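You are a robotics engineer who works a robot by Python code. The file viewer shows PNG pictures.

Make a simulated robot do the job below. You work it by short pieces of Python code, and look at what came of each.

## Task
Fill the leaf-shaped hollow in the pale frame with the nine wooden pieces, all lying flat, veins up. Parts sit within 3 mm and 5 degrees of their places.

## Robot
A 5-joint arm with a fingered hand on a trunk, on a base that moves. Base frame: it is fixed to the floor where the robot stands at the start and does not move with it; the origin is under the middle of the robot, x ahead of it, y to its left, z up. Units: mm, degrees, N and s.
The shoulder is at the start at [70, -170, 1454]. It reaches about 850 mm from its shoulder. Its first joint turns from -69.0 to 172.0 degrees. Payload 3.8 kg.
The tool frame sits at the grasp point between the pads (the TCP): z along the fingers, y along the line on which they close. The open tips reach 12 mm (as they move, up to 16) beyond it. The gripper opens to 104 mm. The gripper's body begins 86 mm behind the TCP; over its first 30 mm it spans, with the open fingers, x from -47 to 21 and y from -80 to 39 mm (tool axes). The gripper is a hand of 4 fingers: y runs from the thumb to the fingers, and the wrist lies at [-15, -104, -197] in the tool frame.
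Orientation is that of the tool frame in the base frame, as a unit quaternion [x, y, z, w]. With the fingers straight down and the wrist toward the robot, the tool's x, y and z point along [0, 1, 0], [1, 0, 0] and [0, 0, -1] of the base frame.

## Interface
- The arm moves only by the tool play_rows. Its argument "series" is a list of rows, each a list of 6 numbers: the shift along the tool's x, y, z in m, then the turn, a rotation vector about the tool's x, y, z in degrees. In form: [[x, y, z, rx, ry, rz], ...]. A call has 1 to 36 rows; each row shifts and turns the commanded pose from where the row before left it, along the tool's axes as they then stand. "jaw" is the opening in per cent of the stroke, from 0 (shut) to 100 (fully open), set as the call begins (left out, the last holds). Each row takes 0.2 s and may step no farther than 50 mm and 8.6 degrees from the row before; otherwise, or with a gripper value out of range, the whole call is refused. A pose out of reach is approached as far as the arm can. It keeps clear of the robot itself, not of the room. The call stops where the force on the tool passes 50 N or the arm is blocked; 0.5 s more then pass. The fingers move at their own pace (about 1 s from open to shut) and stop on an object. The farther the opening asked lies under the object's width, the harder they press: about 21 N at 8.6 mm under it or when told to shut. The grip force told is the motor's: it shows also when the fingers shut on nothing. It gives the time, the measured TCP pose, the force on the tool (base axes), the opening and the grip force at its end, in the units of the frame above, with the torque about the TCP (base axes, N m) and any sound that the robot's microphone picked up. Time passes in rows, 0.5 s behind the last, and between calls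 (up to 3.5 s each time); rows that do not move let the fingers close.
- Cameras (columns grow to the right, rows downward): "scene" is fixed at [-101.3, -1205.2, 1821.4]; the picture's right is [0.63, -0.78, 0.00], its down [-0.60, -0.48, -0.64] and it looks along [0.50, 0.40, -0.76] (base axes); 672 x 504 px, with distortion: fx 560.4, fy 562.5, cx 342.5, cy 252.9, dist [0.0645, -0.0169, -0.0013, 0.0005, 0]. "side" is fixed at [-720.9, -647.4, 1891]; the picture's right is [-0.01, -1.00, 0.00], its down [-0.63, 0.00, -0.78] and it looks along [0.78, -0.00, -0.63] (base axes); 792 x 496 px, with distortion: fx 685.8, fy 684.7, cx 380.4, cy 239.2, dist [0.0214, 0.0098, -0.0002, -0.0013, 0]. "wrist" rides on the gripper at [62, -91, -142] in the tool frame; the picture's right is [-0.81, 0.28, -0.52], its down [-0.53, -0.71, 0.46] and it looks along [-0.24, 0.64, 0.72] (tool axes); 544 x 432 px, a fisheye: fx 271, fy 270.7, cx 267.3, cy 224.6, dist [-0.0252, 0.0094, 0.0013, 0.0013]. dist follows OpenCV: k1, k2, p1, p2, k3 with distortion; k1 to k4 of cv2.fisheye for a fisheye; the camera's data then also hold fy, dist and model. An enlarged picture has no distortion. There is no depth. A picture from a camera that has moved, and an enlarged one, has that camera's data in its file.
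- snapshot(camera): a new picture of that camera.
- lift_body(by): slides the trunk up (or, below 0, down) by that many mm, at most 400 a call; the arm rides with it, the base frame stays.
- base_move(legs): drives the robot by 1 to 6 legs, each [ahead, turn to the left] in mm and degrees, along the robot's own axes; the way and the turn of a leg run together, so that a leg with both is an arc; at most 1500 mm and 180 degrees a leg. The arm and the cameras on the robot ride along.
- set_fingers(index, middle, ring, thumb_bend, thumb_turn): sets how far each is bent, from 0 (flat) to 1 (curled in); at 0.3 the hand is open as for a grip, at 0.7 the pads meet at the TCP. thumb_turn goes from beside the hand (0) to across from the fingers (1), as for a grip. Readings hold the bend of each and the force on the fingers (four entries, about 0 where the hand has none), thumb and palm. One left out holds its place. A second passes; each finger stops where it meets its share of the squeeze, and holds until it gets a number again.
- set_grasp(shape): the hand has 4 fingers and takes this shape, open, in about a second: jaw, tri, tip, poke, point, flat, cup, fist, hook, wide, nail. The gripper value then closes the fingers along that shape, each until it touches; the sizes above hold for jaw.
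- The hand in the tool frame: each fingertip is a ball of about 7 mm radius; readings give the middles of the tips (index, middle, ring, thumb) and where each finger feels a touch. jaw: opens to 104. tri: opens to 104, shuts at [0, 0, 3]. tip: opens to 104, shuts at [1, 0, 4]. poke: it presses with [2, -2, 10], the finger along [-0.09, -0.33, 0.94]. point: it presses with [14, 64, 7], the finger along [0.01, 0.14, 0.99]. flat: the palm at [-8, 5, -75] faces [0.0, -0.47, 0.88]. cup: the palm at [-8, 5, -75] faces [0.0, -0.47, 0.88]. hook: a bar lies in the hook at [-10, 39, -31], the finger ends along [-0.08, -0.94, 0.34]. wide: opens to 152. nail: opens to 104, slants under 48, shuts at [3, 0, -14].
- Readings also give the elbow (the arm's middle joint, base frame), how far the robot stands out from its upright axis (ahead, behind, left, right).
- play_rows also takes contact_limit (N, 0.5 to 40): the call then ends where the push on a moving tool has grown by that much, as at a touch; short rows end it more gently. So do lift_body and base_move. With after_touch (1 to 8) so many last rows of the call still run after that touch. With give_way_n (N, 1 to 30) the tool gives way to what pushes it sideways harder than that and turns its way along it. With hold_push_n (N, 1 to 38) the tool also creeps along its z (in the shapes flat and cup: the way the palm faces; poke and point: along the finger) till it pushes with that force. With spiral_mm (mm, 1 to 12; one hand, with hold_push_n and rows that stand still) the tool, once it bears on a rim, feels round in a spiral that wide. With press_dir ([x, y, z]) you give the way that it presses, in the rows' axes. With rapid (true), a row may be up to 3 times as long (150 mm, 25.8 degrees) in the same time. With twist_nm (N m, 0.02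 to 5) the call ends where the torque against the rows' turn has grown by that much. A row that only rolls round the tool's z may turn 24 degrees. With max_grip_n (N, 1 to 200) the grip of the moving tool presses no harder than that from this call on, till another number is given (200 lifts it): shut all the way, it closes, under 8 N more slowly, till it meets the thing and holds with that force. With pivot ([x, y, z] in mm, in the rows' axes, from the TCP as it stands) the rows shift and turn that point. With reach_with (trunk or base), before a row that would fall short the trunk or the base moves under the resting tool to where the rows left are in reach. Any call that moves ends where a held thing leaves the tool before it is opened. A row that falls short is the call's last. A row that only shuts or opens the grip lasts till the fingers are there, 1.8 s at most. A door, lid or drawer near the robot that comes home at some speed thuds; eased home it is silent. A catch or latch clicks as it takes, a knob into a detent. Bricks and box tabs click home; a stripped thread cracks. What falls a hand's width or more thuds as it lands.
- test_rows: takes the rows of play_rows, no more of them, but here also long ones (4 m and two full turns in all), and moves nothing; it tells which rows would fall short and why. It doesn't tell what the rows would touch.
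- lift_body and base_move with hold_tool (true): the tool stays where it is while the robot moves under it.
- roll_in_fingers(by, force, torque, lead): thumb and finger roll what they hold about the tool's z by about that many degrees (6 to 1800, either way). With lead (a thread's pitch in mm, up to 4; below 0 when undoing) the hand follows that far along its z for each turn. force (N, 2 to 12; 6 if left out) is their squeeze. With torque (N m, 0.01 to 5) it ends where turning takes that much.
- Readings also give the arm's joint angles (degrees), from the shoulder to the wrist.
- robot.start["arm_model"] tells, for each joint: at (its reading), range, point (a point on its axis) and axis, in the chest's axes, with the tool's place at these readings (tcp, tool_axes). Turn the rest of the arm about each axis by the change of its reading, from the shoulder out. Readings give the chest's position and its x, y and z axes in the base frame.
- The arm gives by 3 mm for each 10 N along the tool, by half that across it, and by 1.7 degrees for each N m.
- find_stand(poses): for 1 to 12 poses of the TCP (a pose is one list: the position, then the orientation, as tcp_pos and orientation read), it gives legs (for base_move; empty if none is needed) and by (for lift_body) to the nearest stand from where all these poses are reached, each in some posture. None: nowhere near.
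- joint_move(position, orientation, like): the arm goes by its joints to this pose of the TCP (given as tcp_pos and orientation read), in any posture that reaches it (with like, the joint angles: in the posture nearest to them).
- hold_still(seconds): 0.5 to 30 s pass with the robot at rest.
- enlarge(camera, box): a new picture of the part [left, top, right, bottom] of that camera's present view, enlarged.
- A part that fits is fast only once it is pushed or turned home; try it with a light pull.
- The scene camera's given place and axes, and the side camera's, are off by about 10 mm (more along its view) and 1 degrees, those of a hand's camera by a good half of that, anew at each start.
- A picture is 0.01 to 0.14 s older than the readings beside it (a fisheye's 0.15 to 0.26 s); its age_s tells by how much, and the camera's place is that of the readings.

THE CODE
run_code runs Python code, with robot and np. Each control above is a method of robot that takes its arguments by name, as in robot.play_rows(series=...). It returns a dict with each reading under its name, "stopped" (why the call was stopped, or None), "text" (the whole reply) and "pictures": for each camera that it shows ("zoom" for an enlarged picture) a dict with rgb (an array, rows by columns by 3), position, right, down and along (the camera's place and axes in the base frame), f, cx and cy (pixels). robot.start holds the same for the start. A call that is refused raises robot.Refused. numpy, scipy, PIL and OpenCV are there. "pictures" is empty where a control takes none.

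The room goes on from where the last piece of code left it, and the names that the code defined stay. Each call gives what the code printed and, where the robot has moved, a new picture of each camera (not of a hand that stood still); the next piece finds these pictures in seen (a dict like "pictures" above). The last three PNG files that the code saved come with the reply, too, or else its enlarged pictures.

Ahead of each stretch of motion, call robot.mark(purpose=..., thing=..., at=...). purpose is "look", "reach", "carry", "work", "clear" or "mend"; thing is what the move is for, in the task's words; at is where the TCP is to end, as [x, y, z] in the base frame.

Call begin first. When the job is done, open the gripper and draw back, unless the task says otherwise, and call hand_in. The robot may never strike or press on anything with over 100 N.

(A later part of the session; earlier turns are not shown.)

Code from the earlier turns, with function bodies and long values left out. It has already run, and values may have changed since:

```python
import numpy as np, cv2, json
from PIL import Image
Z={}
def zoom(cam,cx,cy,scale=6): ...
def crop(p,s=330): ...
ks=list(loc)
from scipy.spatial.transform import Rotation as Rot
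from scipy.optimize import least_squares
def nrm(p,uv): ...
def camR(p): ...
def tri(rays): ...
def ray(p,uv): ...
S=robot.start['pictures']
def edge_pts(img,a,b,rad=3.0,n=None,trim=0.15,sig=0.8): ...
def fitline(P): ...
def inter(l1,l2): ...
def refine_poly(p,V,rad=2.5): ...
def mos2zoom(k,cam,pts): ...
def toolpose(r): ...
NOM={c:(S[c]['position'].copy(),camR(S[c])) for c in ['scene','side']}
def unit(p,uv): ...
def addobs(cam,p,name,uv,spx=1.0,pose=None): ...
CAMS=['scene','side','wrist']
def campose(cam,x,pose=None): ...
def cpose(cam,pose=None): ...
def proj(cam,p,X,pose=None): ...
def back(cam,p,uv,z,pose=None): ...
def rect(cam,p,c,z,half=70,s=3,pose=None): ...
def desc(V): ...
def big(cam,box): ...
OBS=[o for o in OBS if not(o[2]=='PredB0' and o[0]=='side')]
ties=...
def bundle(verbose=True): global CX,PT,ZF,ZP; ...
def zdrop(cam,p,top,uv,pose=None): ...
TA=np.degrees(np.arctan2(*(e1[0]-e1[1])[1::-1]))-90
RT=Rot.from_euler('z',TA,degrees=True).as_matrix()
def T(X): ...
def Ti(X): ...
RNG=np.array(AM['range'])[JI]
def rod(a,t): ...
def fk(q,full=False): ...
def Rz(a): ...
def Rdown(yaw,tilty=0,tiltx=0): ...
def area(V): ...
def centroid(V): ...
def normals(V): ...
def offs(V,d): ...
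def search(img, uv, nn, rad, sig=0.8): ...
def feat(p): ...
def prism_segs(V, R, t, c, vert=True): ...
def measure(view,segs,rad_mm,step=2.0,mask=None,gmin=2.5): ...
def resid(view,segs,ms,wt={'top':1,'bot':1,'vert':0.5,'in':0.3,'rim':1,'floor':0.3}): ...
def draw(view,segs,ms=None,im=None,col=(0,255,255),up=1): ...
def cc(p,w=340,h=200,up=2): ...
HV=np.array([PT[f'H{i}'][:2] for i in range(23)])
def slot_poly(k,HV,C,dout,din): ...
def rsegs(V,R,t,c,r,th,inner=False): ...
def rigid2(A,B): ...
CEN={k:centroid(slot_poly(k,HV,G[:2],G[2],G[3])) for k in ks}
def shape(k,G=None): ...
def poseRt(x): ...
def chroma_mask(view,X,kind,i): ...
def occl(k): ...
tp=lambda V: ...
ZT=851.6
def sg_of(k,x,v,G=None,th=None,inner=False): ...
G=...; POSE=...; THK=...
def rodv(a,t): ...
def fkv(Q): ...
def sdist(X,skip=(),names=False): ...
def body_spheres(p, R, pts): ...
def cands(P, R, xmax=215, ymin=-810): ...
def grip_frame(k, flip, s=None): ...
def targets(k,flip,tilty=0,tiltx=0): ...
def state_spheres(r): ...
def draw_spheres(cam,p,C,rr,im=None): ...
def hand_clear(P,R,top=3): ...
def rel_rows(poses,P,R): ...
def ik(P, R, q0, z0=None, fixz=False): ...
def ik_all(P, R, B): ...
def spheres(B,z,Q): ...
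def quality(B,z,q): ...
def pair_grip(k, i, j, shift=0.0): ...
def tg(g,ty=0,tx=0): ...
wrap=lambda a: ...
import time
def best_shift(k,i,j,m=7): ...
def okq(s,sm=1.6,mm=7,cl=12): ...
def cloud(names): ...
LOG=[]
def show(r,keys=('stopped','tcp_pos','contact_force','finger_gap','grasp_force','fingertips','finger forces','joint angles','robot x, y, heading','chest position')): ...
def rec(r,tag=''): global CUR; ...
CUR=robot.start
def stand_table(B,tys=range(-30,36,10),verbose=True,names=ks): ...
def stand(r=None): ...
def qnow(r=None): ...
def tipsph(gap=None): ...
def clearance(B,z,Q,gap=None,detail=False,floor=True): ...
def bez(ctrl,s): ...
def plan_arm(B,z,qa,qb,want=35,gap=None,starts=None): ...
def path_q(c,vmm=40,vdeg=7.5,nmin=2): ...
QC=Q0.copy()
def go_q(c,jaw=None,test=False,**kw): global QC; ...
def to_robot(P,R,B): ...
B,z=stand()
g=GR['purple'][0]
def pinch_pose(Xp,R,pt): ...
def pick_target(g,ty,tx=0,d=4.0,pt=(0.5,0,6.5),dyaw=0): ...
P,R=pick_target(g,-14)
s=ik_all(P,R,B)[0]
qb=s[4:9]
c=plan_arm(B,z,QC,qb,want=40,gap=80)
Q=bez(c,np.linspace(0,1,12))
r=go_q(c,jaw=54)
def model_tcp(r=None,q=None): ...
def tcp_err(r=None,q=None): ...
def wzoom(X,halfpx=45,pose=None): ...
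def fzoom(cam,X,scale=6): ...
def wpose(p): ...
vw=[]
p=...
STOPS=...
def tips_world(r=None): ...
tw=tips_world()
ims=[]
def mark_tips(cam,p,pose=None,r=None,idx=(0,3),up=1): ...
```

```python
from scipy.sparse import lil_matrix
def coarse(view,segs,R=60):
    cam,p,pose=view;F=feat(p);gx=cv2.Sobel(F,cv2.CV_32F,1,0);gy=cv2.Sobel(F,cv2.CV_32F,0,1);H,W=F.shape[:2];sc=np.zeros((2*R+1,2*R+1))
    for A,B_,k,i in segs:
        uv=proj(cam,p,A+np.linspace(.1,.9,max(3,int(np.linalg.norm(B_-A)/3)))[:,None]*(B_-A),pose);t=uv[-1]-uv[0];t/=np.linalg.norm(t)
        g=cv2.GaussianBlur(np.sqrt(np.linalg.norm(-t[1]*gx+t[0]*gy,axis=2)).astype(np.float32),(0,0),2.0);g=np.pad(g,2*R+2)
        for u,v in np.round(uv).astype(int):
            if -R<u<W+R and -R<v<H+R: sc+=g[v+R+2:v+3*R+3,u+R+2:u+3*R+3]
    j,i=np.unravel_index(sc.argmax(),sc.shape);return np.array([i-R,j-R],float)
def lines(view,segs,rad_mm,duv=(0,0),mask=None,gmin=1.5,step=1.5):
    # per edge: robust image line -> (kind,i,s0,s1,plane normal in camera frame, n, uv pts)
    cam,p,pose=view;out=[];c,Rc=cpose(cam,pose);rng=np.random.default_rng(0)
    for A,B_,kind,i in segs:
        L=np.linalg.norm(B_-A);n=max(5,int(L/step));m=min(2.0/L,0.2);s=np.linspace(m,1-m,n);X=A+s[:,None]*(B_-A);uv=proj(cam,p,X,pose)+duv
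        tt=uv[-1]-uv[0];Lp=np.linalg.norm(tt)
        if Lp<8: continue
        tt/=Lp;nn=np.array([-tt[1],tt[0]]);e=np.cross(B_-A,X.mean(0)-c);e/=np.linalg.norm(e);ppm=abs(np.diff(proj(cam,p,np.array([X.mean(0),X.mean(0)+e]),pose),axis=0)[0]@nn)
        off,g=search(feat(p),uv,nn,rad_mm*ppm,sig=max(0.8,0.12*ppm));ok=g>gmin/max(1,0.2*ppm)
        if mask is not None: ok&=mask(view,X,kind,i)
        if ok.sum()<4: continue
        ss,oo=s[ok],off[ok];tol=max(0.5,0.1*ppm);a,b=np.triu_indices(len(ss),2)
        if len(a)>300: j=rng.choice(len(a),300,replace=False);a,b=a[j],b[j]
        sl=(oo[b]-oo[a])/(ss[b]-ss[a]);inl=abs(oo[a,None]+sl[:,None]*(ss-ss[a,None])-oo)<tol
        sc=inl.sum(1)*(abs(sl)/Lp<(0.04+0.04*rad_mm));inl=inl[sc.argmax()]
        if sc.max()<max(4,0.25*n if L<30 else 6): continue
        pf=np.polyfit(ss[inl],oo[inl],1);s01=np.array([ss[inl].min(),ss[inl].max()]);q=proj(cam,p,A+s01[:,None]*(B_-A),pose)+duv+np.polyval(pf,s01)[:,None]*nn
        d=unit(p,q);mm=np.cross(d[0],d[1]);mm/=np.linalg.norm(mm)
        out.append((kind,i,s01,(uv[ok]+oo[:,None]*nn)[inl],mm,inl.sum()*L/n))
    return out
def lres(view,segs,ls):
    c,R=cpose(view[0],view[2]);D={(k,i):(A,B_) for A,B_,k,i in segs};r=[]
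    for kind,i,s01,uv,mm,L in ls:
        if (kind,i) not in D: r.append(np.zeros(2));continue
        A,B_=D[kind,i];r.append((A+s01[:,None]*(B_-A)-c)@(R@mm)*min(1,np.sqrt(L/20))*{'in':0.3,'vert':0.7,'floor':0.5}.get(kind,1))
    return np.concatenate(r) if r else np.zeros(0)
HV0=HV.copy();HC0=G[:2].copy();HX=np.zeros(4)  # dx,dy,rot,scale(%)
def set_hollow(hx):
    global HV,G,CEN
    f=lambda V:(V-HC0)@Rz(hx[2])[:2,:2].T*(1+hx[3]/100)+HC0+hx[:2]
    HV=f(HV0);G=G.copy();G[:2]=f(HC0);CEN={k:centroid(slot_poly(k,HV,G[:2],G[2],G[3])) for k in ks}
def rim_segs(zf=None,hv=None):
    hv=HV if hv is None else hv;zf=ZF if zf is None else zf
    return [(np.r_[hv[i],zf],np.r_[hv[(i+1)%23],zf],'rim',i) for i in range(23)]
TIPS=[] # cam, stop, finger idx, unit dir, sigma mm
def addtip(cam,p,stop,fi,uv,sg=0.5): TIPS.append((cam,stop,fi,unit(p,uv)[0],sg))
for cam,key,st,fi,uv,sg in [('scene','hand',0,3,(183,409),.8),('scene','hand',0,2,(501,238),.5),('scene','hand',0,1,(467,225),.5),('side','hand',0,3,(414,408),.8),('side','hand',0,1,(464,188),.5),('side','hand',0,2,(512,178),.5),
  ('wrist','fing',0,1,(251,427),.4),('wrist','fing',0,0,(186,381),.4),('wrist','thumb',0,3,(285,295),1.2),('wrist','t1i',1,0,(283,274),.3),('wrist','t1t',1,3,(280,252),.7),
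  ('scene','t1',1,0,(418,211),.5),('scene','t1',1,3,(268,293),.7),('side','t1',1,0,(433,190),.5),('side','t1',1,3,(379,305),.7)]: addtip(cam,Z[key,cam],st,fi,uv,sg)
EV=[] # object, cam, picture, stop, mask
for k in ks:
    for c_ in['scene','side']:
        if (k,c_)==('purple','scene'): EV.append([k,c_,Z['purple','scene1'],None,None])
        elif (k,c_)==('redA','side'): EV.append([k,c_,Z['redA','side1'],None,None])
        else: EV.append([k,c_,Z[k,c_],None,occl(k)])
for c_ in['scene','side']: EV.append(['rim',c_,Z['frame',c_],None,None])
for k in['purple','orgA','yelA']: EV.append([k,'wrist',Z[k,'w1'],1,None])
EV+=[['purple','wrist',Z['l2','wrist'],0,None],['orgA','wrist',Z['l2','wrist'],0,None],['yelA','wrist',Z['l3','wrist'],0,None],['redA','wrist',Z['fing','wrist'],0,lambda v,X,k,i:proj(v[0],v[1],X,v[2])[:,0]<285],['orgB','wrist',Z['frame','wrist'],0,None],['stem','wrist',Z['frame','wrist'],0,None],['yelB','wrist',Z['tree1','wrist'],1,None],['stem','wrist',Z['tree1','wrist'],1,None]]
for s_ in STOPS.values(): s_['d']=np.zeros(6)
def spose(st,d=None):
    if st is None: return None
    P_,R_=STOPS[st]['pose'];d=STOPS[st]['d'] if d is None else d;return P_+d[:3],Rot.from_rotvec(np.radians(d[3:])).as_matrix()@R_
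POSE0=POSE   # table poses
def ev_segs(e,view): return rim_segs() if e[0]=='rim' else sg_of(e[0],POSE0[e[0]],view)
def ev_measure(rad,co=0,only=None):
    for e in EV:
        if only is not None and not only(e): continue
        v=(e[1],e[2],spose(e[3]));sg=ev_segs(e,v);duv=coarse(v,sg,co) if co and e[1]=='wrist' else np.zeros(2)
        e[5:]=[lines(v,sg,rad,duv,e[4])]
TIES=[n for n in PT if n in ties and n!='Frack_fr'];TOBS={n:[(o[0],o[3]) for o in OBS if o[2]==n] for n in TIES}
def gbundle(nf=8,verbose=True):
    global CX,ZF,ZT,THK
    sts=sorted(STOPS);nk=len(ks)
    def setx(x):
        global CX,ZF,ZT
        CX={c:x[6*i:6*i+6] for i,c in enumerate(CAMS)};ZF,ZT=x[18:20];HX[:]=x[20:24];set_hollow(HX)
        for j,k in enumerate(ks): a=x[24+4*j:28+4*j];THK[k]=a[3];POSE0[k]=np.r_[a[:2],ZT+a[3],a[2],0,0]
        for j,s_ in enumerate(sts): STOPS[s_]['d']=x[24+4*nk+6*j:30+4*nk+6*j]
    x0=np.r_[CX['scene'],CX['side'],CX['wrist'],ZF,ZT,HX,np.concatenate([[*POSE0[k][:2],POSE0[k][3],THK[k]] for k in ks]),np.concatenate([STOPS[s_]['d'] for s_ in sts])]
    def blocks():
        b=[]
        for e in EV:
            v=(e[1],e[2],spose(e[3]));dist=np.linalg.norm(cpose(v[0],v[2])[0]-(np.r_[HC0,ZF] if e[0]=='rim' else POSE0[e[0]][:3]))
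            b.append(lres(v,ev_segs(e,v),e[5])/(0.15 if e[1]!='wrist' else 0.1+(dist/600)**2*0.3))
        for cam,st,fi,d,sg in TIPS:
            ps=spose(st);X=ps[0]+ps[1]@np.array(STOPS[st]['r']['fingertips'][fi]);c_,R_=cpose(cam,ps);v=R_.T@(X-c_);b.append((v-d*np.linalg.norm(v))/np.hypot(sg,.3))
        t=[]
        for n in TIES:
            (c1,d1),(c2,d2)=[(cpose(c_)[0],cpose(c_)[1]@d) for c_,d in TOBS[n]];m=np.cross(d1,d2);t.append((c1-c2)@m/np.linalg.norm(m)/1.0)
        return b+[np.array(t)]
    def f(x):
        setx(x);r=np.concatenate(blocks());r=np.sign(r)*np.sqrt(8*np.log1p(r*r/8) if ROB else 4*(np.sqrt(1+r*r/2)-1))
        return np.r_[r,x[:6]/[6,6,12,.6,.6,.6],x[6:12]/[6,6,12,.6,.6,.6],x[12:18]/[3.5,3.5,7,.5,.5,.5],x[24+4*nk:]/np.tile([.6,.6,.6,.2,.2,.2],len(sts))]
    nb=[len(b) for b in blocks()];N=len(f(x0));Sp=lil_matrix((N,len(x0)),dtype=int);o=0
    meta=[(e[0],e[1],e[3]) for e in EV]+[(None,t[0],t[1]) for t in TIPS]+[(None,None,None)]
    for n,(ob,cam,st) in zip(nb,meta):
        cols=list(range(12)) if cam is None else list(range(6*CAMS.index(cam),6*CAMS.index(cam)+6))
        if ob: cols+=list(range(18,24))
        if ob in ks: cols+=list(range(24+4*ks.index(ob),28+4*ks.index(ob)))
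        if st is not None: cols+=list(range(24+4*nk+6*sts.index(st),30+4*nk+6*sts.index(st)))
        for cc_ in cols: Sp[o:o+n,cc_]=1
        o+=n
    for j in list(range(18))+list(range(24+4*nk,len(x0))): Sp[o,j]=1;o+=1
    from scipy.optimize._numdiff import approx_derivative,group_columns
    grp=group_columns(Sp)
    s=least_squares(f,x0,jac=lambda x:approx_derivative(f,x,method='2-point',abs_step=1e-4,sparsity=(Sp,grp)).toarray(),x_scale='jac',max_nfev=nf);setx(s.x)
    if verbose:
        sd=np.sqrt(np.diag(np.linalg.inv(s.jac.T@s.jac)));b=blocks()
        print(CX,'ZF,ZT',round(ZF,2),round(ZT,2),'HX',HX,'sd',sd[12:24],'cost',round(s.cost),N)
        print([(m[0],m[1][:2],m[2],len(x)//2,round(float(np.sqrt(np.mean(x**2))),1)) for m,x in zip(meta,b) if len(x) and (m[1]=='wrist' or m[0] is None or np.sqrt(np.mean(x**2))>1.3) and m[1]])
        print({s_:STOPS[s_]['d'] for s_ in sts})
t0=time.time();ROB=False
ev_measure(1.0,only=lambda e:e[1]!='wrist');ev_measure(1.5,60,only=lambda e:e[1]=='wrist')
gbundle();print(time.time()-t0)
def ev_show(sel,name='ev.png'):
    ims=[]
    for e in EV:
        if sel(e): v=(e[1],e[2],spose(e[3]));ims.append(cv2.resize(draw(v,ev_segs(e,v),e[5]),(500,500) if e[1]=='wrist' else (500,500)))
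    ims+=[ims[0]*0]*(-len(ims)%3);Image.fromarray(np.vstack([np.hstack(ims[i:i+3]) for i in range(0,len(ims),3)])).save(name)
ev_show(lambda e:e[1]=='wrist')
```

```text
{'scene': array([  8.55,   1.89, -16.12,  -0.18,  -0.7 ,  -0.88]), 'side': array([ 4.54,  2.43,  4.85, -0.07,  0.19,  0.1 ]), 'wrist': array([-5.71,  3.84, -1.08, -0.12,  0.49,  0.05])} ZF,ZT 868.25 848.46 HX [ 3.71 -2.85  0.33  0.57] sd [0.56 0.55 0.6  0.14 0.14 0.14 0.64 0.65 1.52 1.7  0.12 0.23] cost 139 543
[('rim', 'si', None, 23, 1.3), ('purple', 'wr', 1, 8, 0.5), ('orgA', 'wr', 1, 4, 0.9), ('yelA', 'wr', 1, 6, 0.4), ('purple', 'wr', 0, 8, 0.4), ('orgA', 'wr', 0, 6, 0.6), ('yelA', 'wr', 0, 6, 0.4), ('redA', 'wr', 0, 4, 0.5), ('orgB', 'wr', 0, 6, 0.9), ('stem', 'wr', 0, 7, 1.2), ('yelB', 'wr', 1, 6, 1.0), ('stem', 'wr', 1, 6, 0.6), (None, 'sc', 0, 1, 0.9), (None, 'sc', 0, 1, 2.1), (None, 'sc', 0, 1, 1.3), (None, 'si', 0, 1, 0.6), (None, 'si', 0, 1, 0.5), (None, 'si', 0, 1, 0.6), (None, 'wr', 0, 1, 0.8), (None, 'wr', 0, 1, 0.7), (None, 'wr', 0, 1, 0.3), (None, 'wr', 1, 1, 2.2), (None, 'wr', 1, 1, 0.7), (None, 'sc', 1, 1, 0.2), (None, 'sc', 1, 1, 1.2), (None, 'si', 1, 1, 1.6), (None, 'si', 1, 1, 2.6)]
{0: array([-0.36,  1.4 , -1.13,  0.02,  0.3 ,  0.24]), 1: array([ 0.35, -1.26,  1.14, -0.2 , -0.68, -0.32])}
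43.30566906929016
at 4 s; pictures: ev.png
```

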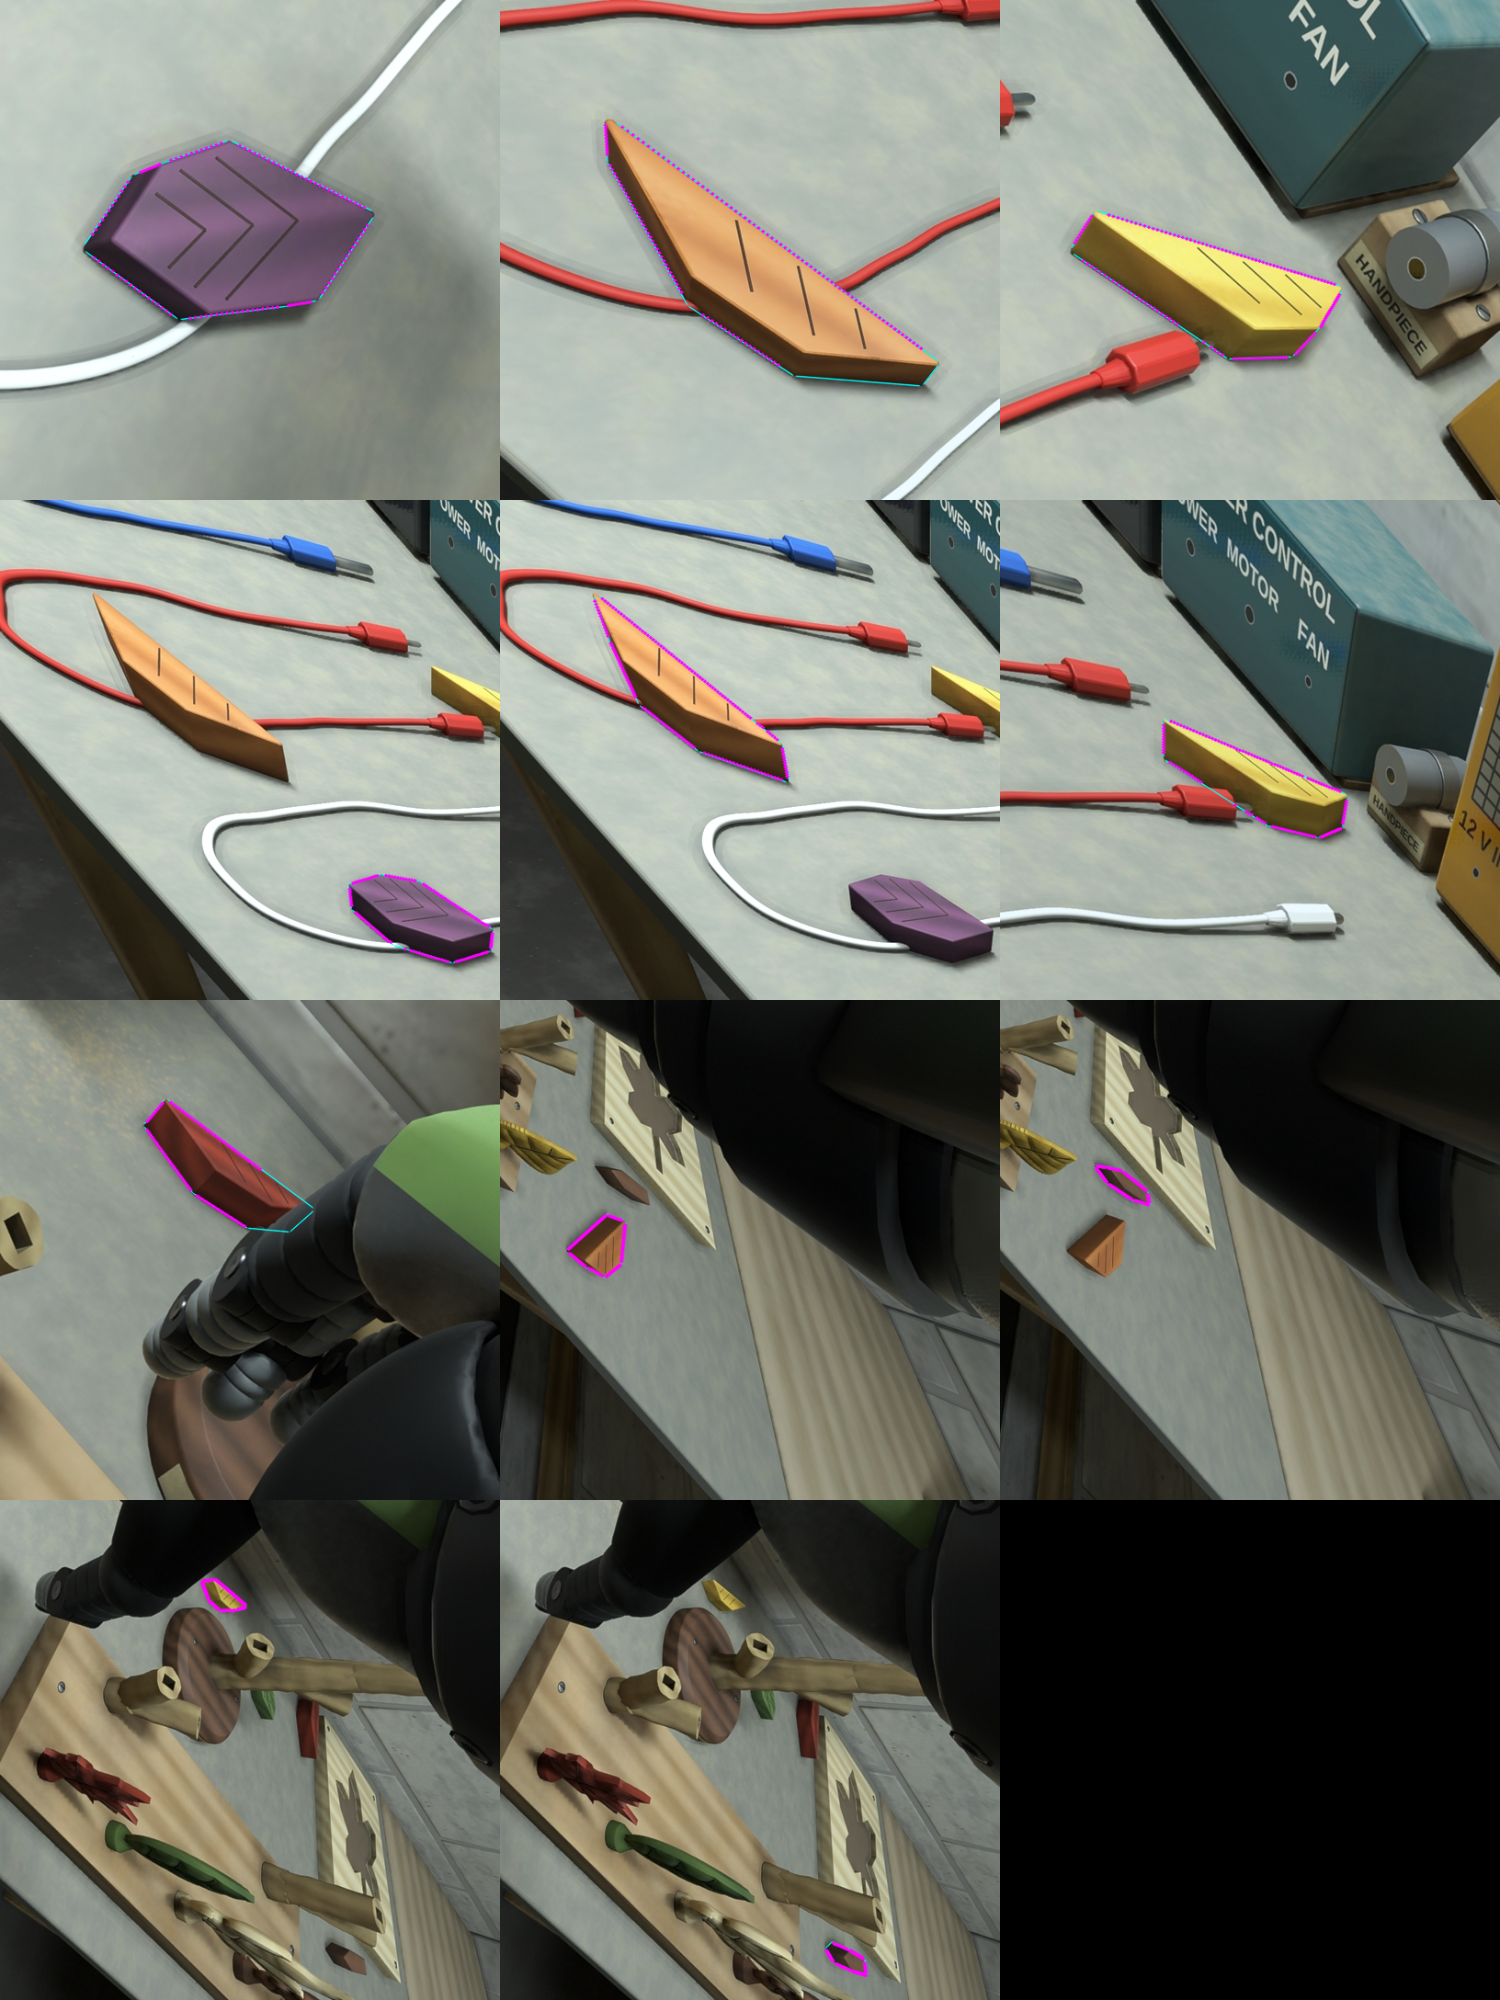

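```python
import copy,pickle
def snap_cal(): return copy.deepcopy((CX,ZF,ZT,HX,POSE0,THK,{s_:STOPS[s_]['d'] for s_ in STOPS}))
def load_cal(c):
    global CX,ZF,ZT
    c=copy.deepcopy(c);CX,ZF,ZT=c[:3];HX[:]=c[3];POSE0.update(c[4]);THK.update(c[5]);set_hollow(HX)
    for s_ in c[6]: STOPS[s_]['d']=c[6][s_]
calA=snap_cal()
P1,R1=toolpose(CUR);p=Z['t1i','wrist'];print('mount from stop1',R1.T@(p['position']-P1),np.degrees(Rot.from_matrix((R1.T@camR(p))@NOM['wrist'][1].T).as_rotvec()))
print(CUR['orientation'],seen['wrist']['position'],p['position'])
ev_measure(0.8);ROB=True
TIPS_=TIPS;TIPS=[(a,b,c_,d,e*8) for a,b,c_,d,e in TIPS_]
gbundle(6)
for cam,st,fi,d,sg in TIPS:
    ps=spose(st);X=ps[0]+ps[1]@np.array(STOPS[st]['r']['fingertips'][fi]);c_,R_=cpose(cam,ps);v=R_.T@(X-c_);print(cam,st,fi,ps[1].T@R_@(d*np.linalg.norm(v)-v))
TIPS=TIPS_;calB=snap_cal()
```

```text
mount from stop1 [  62.33  -89.57 -142.6 ] [-0.03 -0.04  0.12]
[0.731, 0.671, -0.091, 0.083] [ 433.  -194.6 1135. ] [ 433.  -194.6 1135. ]
{'scene': array([ 10.04,   2.96, -16.75,  -0.17,  -0.67,  -0.83]), 'side': array([ 4.48,  2.74,  4.01, -0.08,  0.23,  0.14]), 'wrist': array([-6.35,  3.24,  1.28, -0.12,  0.6 ,  0.16])} ZF,ZT 866.07 846.19 HX [ 4.87 -4.99  0.27  0.78] sd [1.18 1.2  2.15 0.15 0.15 0.16 1.53 1.52 2.04 2.14 0.13 0.27] cost 96 537
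[('purple', 'wr', 1, 8, 0.5), ('orgA', 'wr', 1, 6, 0.5), ('yelA', 'wr', 1, 6, 0.3), ('purple', 'wr', 0, 8, 0.4), ('orgA', 'wr', 0, 6, 0.5), ('yelA', 'wr', 0, 6, 0.3), ('redA', 'wr', 0, 4, 0.4), ('orgB', 'wr', 0, 6, 0.8), ('stem', 'wr', 0, 5, 0.8), ('yelB', 'wr', 1, 5, 0.5), ('stem', 'wr', 1, 4, 0.3), (None, 'sc', 0, 1, 0.2), (None, 'sc', 0, 1, 0.5), (None, 'sc', 0, 1, 0.5), (None, 'si', 0, 1, 0.1), (None, 'si', 0, 1, 0.1), (None, 'si', 0, 1, 0.1), (None, 'wr', 0, 1, 0.1), (None, 'wr', 0, 1, 0.2), (None, 'wr', 0, 1, 0.1), (None, 'wr', 1, 1, 0.3), (None, 'wr', 1, 1, 0.2), (None, 'sc', 1, 1, 0.4), (None, 'sc', 1, 1, 0.3), (None, 'si', 1, 1, 0.2), (None, 'si', 1, 1, 0.3)]
{0: array([-0.67,  0.98, -1.17,  0.01,  0.38,  0.3 ]), 1: array([ 0.66, -0.82,  1.19, -0.16, -0.55, -0.26])}
scene 0 3 [-2.24  0.76  1.4 ]
scene 0 2 [-2.19  3.1  -0.3 ]
scene 0 1 [-2.54  2.17  0.6 ]
side 0 3 [ 0.41 -0.52  0.56]
side 0 1 [-0.8  -0.29  0.44]
side 0 2 [-0.54  0.29 -0.34]
wrist 0 1 [ 0.29 -0.21  0.38]
wrist 0 0 [ 0.56  0.65 -0.46]
wrist 0 3 [1.44 1.17 0.38]
wrist 1 0 [-0.44  0.9  -1.01]
wrist 1 3 [1.73 1.15 0.32]
scene 1 0 [-1.53  1.71  1.41]
scene 1 3 [-1.23  0.12  2.41]
side 1 0 [ 0.05 -0.72  1.13]
side 1 3 [ 1.03 -2.12  2.36]
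at 4 s; pictures: none, as the robot has not moved
```

```python
import inspect
SPRI=np.array([1.5,1.5,1.5,.45,.45,.45])
def gbundle(nf=8,verbose=True):
    from scipy.optimize._numdiff import approx_derivative,group_columns
    sts=sorted(STOPS);nk=len(ks)
    def setx(x):
        global CX,ZF,ZT
        CX={c:x[6*i:6*i+6].copy() for i,c in enumerate(CAMS)};ZF,ZT=x[18:20];HX[:]=x[20:24];set_hollow(HX);SHP.clear()
        for j,k in enumerate(ks): a=x[24+4*j:28+4*j];THK[k]=a[3];POSE0[k]=np.r_[a[:2],ZT+a[3],a[2],0,0]
        for j,s_ in enumerate(sts): STOPS[s_]['d']=x[24+4*nk+6*j:30+4*nk+6*j].copy()
    x0=np.r_[CX['scene'],CX['side'],CX['wrist'],ZF,ZT,HX,np.concatenate([[*POSE0[k][:2],POSE0[k][3],THK[k]] for k in ks]),np.concatenate([STOPS[s_]['d'] for s_ in sts])]
    def blocks():
        b=[]
        for e in EV:
            v=(e[1],e[2],spose(e[3]));dist=np.linalg.norm(cpose(v[0],v[2])[0]-(np.r_[HC0,ZF] if e[0]=='rim' else POSE0[e[0]][:3]))
            b.append(lres(v,ev_segs(e,v),e[5])/(0.15 if e[1]!='wrist' else 0.1+(dist/600)**2*0.3))
        for cam,st,fi,d,sg in TIPS:
            ps=spose(st);X=ps[0]+ps[1]@np.array(STOPS[st]['r']['fingertips'][fi]);c_,R_=cpose(cam,ps);v=R_.T@(X-c_);b.append((v-d*np.linalg.norm(v))/np.hypot(sg,.3))
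        t=[];cp={c_:cpose(c_) for c_ in('scene','side')}
        for n in TIES:
            (c1,d1),(c2,d2)=[(cp[c_][0],cp[c_][1]@d) for c_,d in TOBS[n]];m=cr(d1,d2);t.append((c1-c2)@m/np.linalg.norm(m)/1.0)
        return b+[np.array(t)]
    def f(x):
        setx(x);r=np.concatenate(blocks());r=np.sign(r)*np.sqrt(8*np.log1p(r*r/8))
        return np.r_[r,x[:6]/[6,6,12,.6,.6,.6],x[6:12]/[6,6,12,.6,.6,.6],x[12:18]/[3.5,3.5,7,.5,.5,.5],x[24+4*nk:]/np.tile(SPRI,len(sts))]
    nb=[len(b) for b in blocks()];N=len(f(x0));Sp=lil_matrix((N,len(x0)),dtype=int);o=0
    meta=[(e[0],e[1],e[3]) for e in EV]+[(None,t[0],t[1]) for t in TIPS]+[(None,None,None)]
    for n,(ob,cam,st) in zip(nb,meta):
        cols=list(range(12)) if cam is None else list(range(6*CAMS.index(cam),6*CAMS.index(cam)+6))
        if ob: cols+=list(range(18,24))
        if ob in ks: cols+=list(range(24+4*ks.index(ob),28+4*ks.index(ob)))
        if st is not None: cols+=list(range(24+4*nk+6*sts.index(st),30+4*nk+6*sts.index(st)))
        for cc_ in cols: Sp[o:o+n,cc_]=1
        o+=n
    for j in list(range(18))+list(range(24+4*nk,len(x0))): Sp[o,j]=1;o+=1
    grp=group_columns(Sp)
    s=least_squares(f,x0,jac=lambda x:approx_derivative(f,x,method='2-point',abs_step=1e-4,sparsity=(Sp,grp)).toarray(),x_scale='jac',max_nfev=nf);setx(s.x)
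    if verbose:
        sd=np.sqrt(np.diag(np.linalg.inv(s.jac.T@s.jac)));b=blocks()
        print(CX,'ZF,ZT',round(ZF,2),round(ZT,2),'HX',HX,'sd',sd[12:24],'cost',round(s.cost),N)
        print([(m[0],m[1][:2],m[2],len(x)//2,round(float(np.sqrt(np.mean(x**2))),1)) for m,x in zip(meta,b) if len(x) and np.sqrt(np.mean(x**2))>1.2 and m[1]])
        print({s_:STOPS[s_]['d'] for s_ in sts})
def cr(a,b): return np.array([a[1]*b[2]-a[2]*b[1],a[2]*b[0]-a[0]*b[2],a[0]*b[1]-a[1]*b[0]])
SHP={}
def shp(k):
    if k not in SHP: V=shape(k);SHP[k]=(V,offs(V,-G[4]),normals(V))
    return SHP[k]
def segs_Rt(k,R,t,c,inner=False):
    V,Vi,N=shp(k);r=G[4];th=THK[k];n=len(V);cl=R.T@(c-t);ff=((cl[:2]-Vi)*N).sum(1)>0;sg=[]
    W=Vi@R[:,:2].T+t;Tp=W-r*R[:,2];Bt=W-(th-r)*R[:,2];Nw=N@R[:,:2].T
    def add(A,B_,out,kind,i):
        nn=cr(B_-A,A-c);nn*=r/np.sqrt(nn@nn)*(1 if nn@out>0 else -1);sg.append((A+nn,B_+nn,kind,i))
    for i in range(n):
        j=(i+1)%n
        if ff[i]:
            add(Bt[i],Bt[j],Nw[i]-R[:,2],'bot',i)
            if inner: o=r*(.75*Nw[i]+.65*R[:,2]);sg.append((Tp[i]+o,Tp[j]+o,'in',i))
        else: add(Tp[i],Tp[j],Nw[i]+R[:,2],'top',i)
        if ff[i]!=ff[i-1]: add(Tp[i],Bt[i],Nw[i]+Nw[i-1],'vert',i)
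    return sg
def sg_of(k,x,v,inner=False): return segs_Rt(k,*poseRt(x),cpose(v[0],v[2])[0],inner)
t0=time.time();gbundle(8);print(time.time()-t0,THK)
P1,R1=spose(1);g=best_shift('purple',5,2)
P,R=pick_target(g,-14,pt=(0.7,0,3.2));print('target-now',Ti(P)-P1,np.degrees(Rot.from_matrix(RT@R@R1.T).as_rotvec()))
```

```text
{'scene': array([ 2.84,  1.63, -9.36, -0.17, -0.55, -0.69]), 'side': array([-1.53,  2.34, 13.07, -0.08,  0.37,  0.26]), 'wrist': array([-4.64,  3.6 , -0.24, -0.23,  0.22,  0.01])} ZF,ZT 869.73 850.05 HX [ 0.67  1.92  0.08 -0.08] sd [0.86 0.78 0.72 0.21 0.23 0.23 1.2  1.22 2.28 2.5  0.17 0.32] cost 105 537
[(None, 'sc', 0, 1, 1.7), (None, 'wr', 1, 1, 2.2), (None, 'si', 1, 1, 1.6), (None, 'si', 1, 1, 2.2)]
{0: array([-0.28,  2.73, -1.05, -0.13,  0.05, -0.11]), 1: array([ 0.25, -2.58,  1.24, -0.36, -0.97, -0.6 ])}
18.936814785003662 {'yelA': np.float64(19.985549682978725), 'orgA': np.float64(22.70410595676414), 'purple': np.float64(17.707264382664924), 'redA': np.float64(20.543588204463095), 'yelB': np.float64(20.355935832192703), 'green': np.float64(17.726232219078163), 'redB': np.float64(23.608424931341485), 'stem': np.float64(21.91265060870353), 'orgB': np.float64(20.555633924713668)}
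target-now [  -0.65    5.21 -146.11] [0.5  0.91 0.45]
at 4 s; pictures: none, as the robot has not moved
```

```python
def true_fk(true_now,r=None):
    # returns f(q,dz)-> predicted true tool pose (base frame), anchored at the present true pose
    r=r or CUR;A=np.array(r['chest axes']).T;p0,R0_=fk(QC);Pn,Rn=true_now;dR=Rn@(A@R0_).T
    def f(q,dz=0):
        p,R=fk(q);return Pn+A@(p-p0)+[0,0,dz],dR@A@R
    return f
def solve_pick(g,ty,true_now,pose=None,d=4.0,pt=(0.7,0,3.2),tx=0,dyaw=0,q0=None,wt=0.3):
    k=g['k'];Rp,tp=poseRt(POSE0[k] if pose is None else pose);X=tp+Rp@np.r_[g['c'],-d];Rd=Rp@Rdown(g['yaw']+dyaw,ty,tx);f=true_fk(true_now);q0=QC if q0 is None else q0
    ax=Rp@Rdown(g['yaw']+dyaw)
    def res(x):
        P,R=f(x[:5],x[5]);e=ax.T@np.degrees(Rot.from_matrix(R@Rd.T).as_rotvec())
        return np.r_[(P+R@pt-X)/0.1,e*[2.5,wt,1.5],(x[:5]-q0)*0.15,np.maximum(0,2.5-np.minimum(x[:5]-RNG[:,0],RNG[:,1]-x[:5]))*5]
    s=least_squares(res,np.r_[q0,0]);print('pick: dq',s.x[:5]-QC,'dz',round(s.x[5],1),'ang err',s.fun[3:6]/[2.5,wt,1.5]);return s.x[:5],s.x[5]
def lift(by,**kw):
    r=rec(robot.lift_body(by=float(by),**kw),'lift');LOG[-1][1]['QC']=QC.copy()
    print('lift',round(by,1),'stopped',r['stopped'],'tcp',r['tcp_pos'],'F',r['contact_force'],'chest z',r['chest position'][2],'q-qc',qnow()-QC);return r
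def new_stop(pred=None):
    st=max(STOPS)+1;pose=toolpose(CUR);d=STOPS[st-1]['d'].copy() if pred is None else pred
    STOPS[st]=dict(r=LOG[-1][1],pose=pose,d=d,QC=QC.copy());return st
qb,dz=solve_pick(g,-14,spose(1))
go_q([QC,qb]);lift(dz+16)
st=new_stop();tw=tips_world()
Z['purple','w2']=wzoom(POSE0['purple'][:3],62);v=('wrist',Z['purple','w2'],spose(st))
Image.fromarray(draw(v,sg_of('purple',POSE0['purple'],v),im=mark_tips('wrist',v[1],toolpose(CUR)))).save('w.png')
ims=[]
for cam in ['scene','side']:
    Z['t2',cam]=fzoom(cam,tw[[0,3]].mean(0));ims.append(mark_tips(cam,Z['t2',cam])[:498])
Image.fromarray(np.hstack(ims)).save('t.png')
```

```text
pick: dq [ 0.28 -0.81 -0.66 -0.37 -0.8 ] dz -141.7 ang err [-0.01 -0.13  0.01]
rows 2 q-qc [-0.15  0.    0.    0.1  -0.19]
lift -125.7 stopped None tcp [514.0, -292.0, 882.2] F [-0.8, 0.1, -0.8] chest z 1330.0 q-qc [ 0.05  0.    0.   -0.   -0.19]
at 7 s; pictures: scene, wrist, side, w.png, t.png
```

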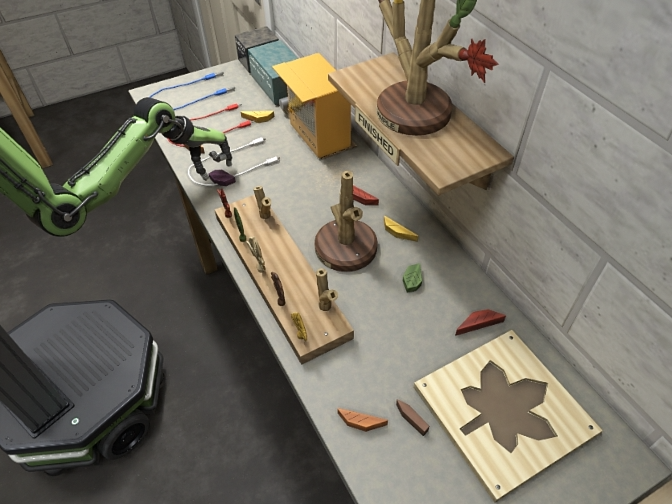

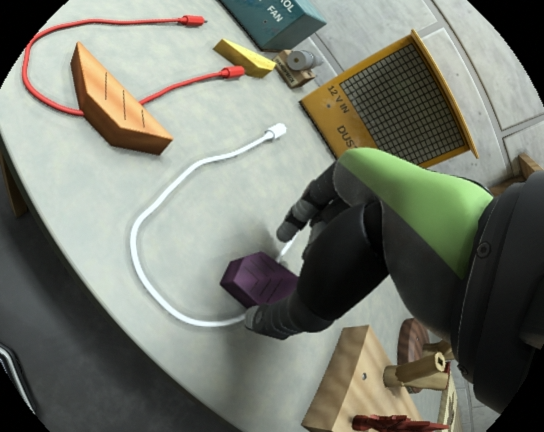

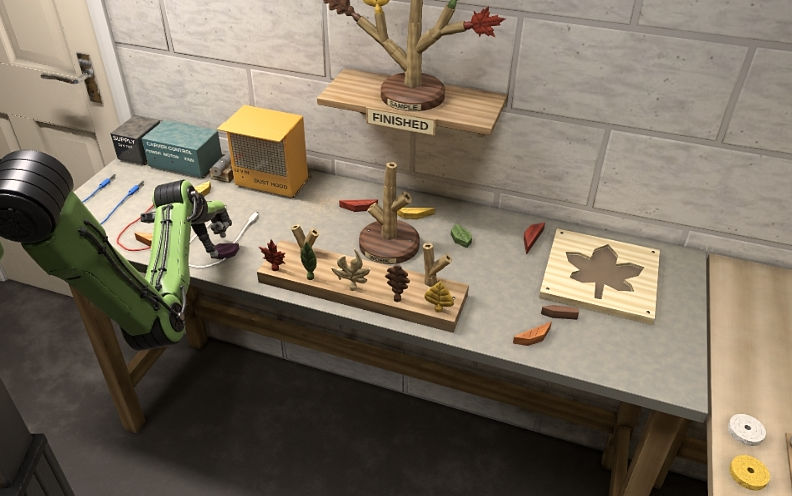

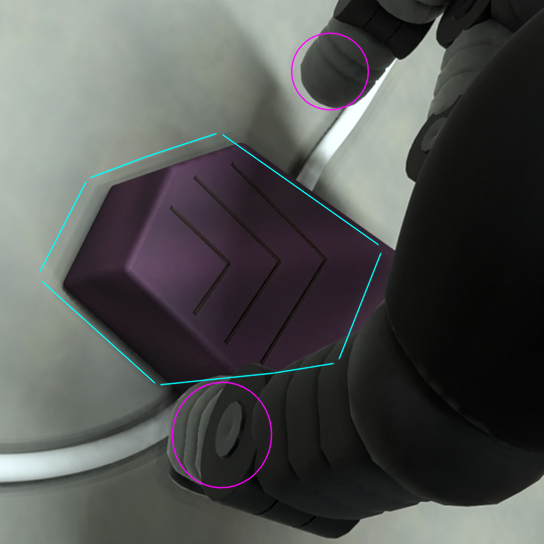

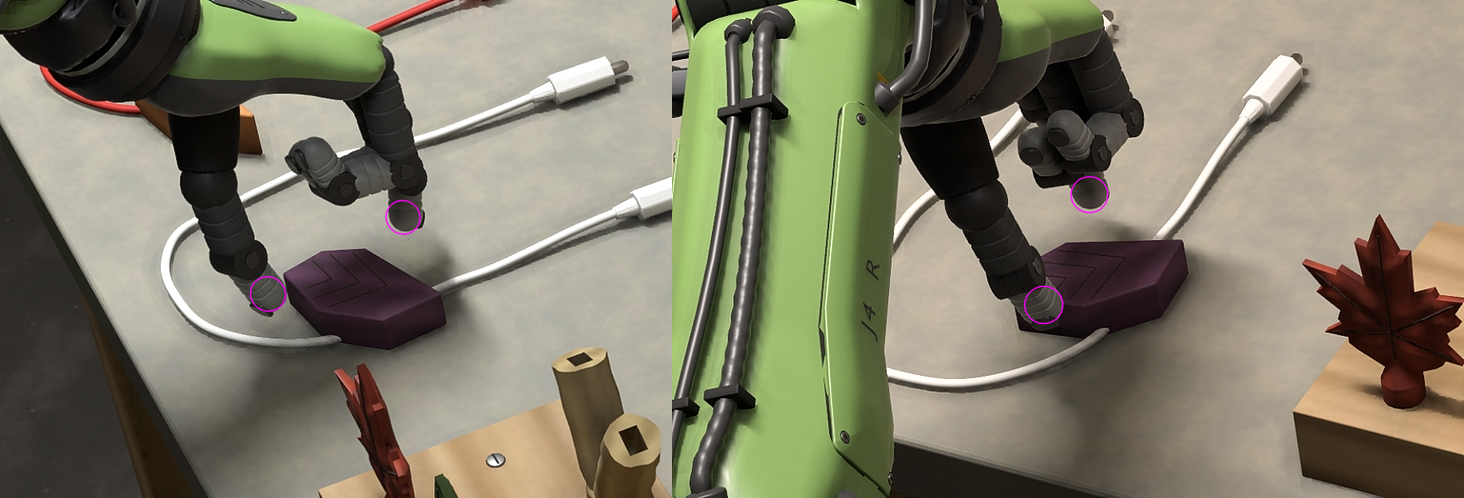

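```python
old=Z['purple','w2'];r0=CUR
def settle(s=0.5):
    r=rec(robot.hold_still(seconds=s),'hold');LOG[-1][1]['QC']=QC.copy();return r
r=settle();print(r0['clock'],r['clock'],r0['tcp_pos'],r['tcp_pos'],r0['orientation'],r['orientation'],r0['chest position'],r['chest position'],r['fingertips'])
STOPS[2]=dict(r=LOG[-1][1],pose=toolpose(CUR),d=np.zeros(6),QC=QC.copy())
Z['purple','w2']=wzoom(POSE0['purple'][:3],62);new=Z['purple','w2'];print(old['cx'],new['cx'],old['cy'],new['cy'])
g0=cv2.cvtColor(old['rgb'],cv2.COLOR_RGB2GRAY).astype(np.float32);g1=cv2.cvtColor(new['rgb'],cv2.COLOR_RGB2GRAY).astype(np.float32)
print(cv2.phaseCorrelate(g0[100:380,20:300],g1[100:380,20:300]))
v=('wrist',new,spose(2));Image.fromarray(draw(v,sg_of('purple',POSE0['purple'],v),im=mark_tips('wrist',v[1],toolpose(CUR)))).save('w.png')
for k in['orgA','yelA']: Z[k,'w2']=wzoom(POSE0[k][:3],70 if k=='orgA' else 45)
tw=tips_world();ims=[]
for cam in ['scene','side']:
    Z['t2',cam]=fzoom(cam,tw[[0,3]].mean(0));im=mark_tips(cam,Z['t2',cam],up=3);uv=proj(cam,Z['t2',cam],tw[[0,3]]);print(cam,uv)
    for q in uv: x,y=np.int32(q*3);ims.append(im[y-150:y+150,x-150:x+150])
Image.fromarray(np.hstack(ims)).save('t.png')
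Z['tree2','wrist']=big('wrist',[300,300,470,431]);Image.fromarray(Z['tree2','wrist']['rgb']).save('t3.png')
```

```text
6.7 7.2 [514.0, -292.0, 882.2] [513.5, -290.8, 881.5] [0.728, 0.675, -0.094, 0.077] [0.728, 0.675, -0.094, 0.076] [-0.3, -1.0, 1330.0] [-0.2, -1.2, 1329.9] [[1.0, 34.6, 3.7], [-9.3, -3.6, -46.3], [-25.9, -7.3, -54.8], [0.6, -35.3, 2.3]]
264.0 254.9 33.4 33.1
((-0.10328854531394427, 0.003317877333358865), 0.37796958140385006)
scene [[400.04 211.84]
 [264.96 288.27]]
side [[420.01 196.58]
 [374.17 306.7 ]]
at 7 s; pictures: scene, wrist, side, w.png, t.png, t3.png
```

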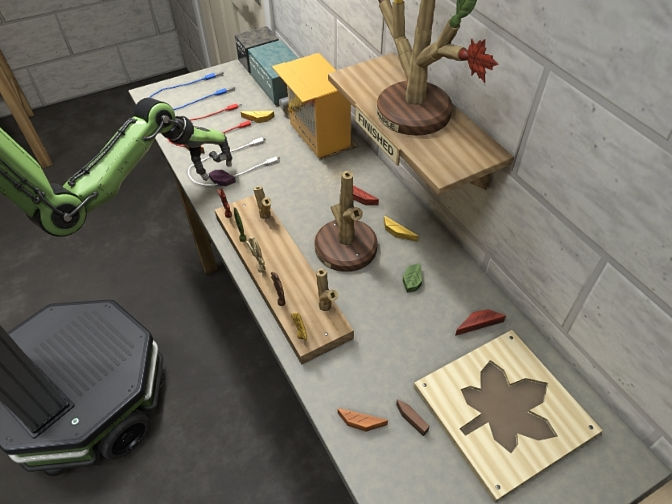

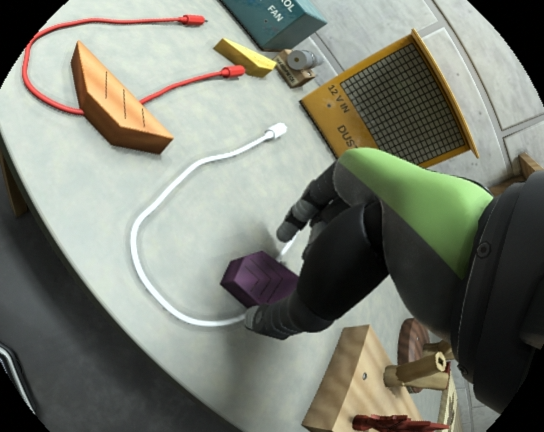

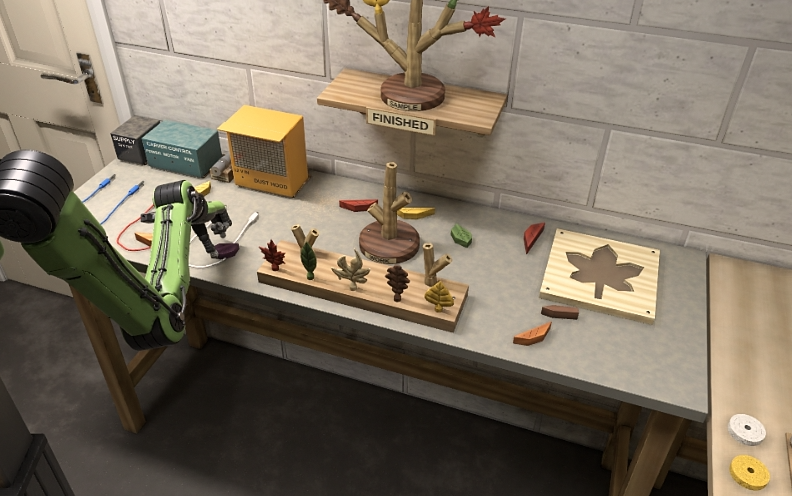

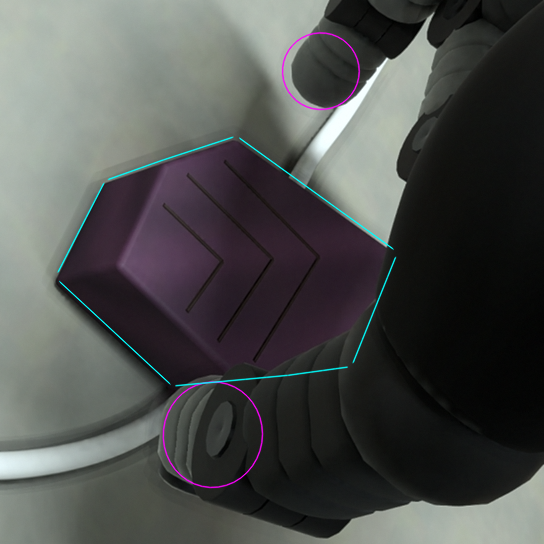

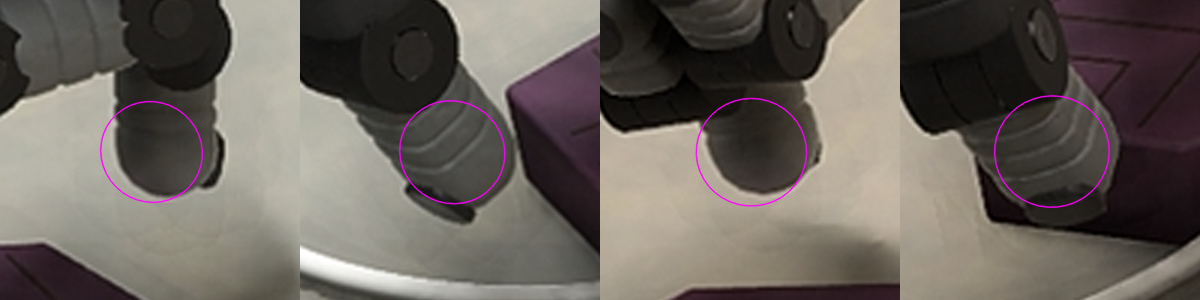

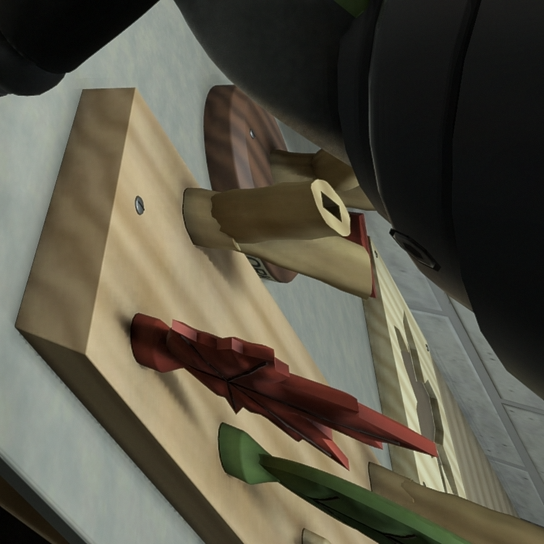

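```python
TIPS=[t for t in TIPS if not(t[1]==1 and t[0]!='wrist')]
addtip('scene',Z['t2','scene'],2,0,(405,209.8),.5);addtip('scene',Z['t2','scene'],2,3,(267.3,290.3),.7);addtip('side',Z['t2','side'],2,0,(423.7,192.9),.5);addtip('side',Z['t2','side'],2,3,(376.9,308.4),.7)
def hand_mask(view,X,kind,i,gap=None):
    # crude: drop points whose neighbourhood is the dark grey hand
    cam,p,pose=view;uv=proj(cam,p,X,pose)
    if '_h' not in p:
        im=cv2.GaussianBlur(p['rgb'],(0,0),1.5).astype(float);mx=im.max(2);mn=im.min(2)
        m=((mx<85)&(mx-mn<0.22*mx+3)).astype(np.uint8);m=cv2.morphologyEx(m,cv2.MORPH_OPEN,np.ones((11,11),np.uint8));p['_h']=cv2.dilate(m,np.ones((13,13),np.uint8))
    h=p['_h'];return h[np.clip(uv[:,1].astype(int),0,h.shape[0]-1),np.clip(uv[:,0].astype(int),0,h.shape[1]-1)]==0
EV+=[['purple','wrist',Z['purple','w2'],2,lambda v,X,k,i:(proj(v[0],v[1],X,v[2])@[0.55,1]<440)&(proj(v[0],v[1],X,v[2])[:,0]<380)],['orgA','wrist',Z['orgA','w2'],2,None],['yelA','wrist',Z['yelA','w2'],2,None]]
ev_measure(1.2,25,only=lambda e:e[3]==2)
SPRI=np.array([[.5,.5,.5,.12,.12,.12],[4,4,4,1.5,1.5,1.5],[.5,.5,.5,.12,.12,.12]]).ravel()
_tile=np.tile
class _N:
    pass
def spri(sts): return np.concatenate([[4,4,4,1.5,1.5,1.5] if s_==1 else [.5,.5,.5,.12,.12,.12] for s_ in sts])
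src_gb=None
def gb(nf=8):
    global SPRI
    SPRI=spri(sorted(STOPS));np.tile=lambda a,n:a if a is SPRI else _tile(a,n)
    try: gbundle(nf)
    finally: np.tile=_tile
gb();ev_measure(0.7,only=lambda e:e[3]==2);gb(4)
ev_show(lambda e:e[3]==2)
for cam,st,fi,d,sg in TIPS:
    ps=spose(st);X=ps[0]+ps[1]@np.array(STOPS[st]['r']['fingertips'][fi]);c_,R_=cpose(cam,ps);v=R_.T@(X-c_);print(cam,st,fi,ps[1].T@R_@(d*np.linalg.norm(v)-v))
g=best_shift('purple',5,2);qb,dz=solve_pick(g,-14,spose(2))
P,R=spose(2);Rp,tp=poseRt(POSE0['purple']);print('pinch rel grip',R.T@(P+R@[.7,0,3.2]-(tp+Rp@np.r_[g['c'],-4])))
```

```text
{'scene': array([  7.31,   2.02, -16.01,  -0.17,  -0.68,  -0.84]), 'side': array([ 4.43,  1.68,  5.56, -0.08,  0.22,  0.14]), 'wrist': array([-5.12,  3.46, -2.25, -0.27,  0.21, -0.17])} ZF,ZT 870.46 850.69 HX [ 1.87 -2.27  0.28  0.35] sd [0.42 0.44 0.56 0.1  0.1  0.1  0.51 0.5  1.34 1.42 0.1  0.19] cost 99 577
[(None, 'sc', 0, 1, 1.4), (None, 'wr', 1, 1, 1.8)]
{0: array([-0.34,  0.65, -0.44, -0.03, -0.04, -0.03]), 1: array([ 0.04, -3.5 ,  2.3 , -0.22, -1.03, -0.47]), 2: array([ 0.33, -0.51,  0.41, -0.01, -0.03,  0.03])}
{'scene': array([  7.34,   1.94, -16.41,  -0.17,  -0.68,  -0.84]), 'side': array([ 4.25,  1.65,  5.13, -0.08,  0.23,  0.14]), 'wrist': array([-5.12,  3.43, -2.33, -0.28,  0.21, -0.17])} ZF,ZT 870.41 850.63 HX [ 1.84 -2.48  0.28  0.38] sd [0.42 0.44 0.56 0.1  0.1  0.1  0.5  0.5  1.34 1.42 0.1  0.19] cost 100 577
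[(None, 'sc', 0, 1, 1.4), (None, 'wr', 1, 1, 1.8)]
{0: array([-0.32,  0.65, -0.47, -0.03, -0.04, -0.03]), 1: array([ 0.11, -3.46,  2.22, -0.22, -1.04, -0.47]), 2: array([ 0.31, -0.51,  0.43, -0.01, -0.03,  0.03])}
scene 0 3 [-0.09 -0.96  0.53]
scene 0 2 [ 0.25  1.08 -0.87]
scene 0 1 [-0.1   0.04  0.05]
side 0 3 [ 0.74 -0.09  0.03]
side 0 1 [ 0.22 -0.35  0.42]
side 0 2 [ 0.49  0.28 -0.4 ]
wrist 0 1 [-0.17 -0.61  0.55]
wrist 0 0 [ 0.31  0.29 -0.18]
wrist 0 3 [ 0.19 -0.93  0.31]
wrist 1 0 [-1.    0.34 -0.76]
wrist 1 3 [ 0.6  -0.46  0.46]
scene 2 0 [-0.19  0.76 -0.33]
scene 2 3 [ 0.   -1.21  0.92]
side 2 0 [-0.61  0.59 -0.38]
side 2 3 [-0.   -0.92  1.28]
pick: dq [-0.68  0.65  0.91  0.48  0.92] dz -17.0 ang err [ 0.01  0.05 -0.01]
pinch rel grip [ -0.09   0.93 -14.67]
at 7 s; pictures: ev.png
```

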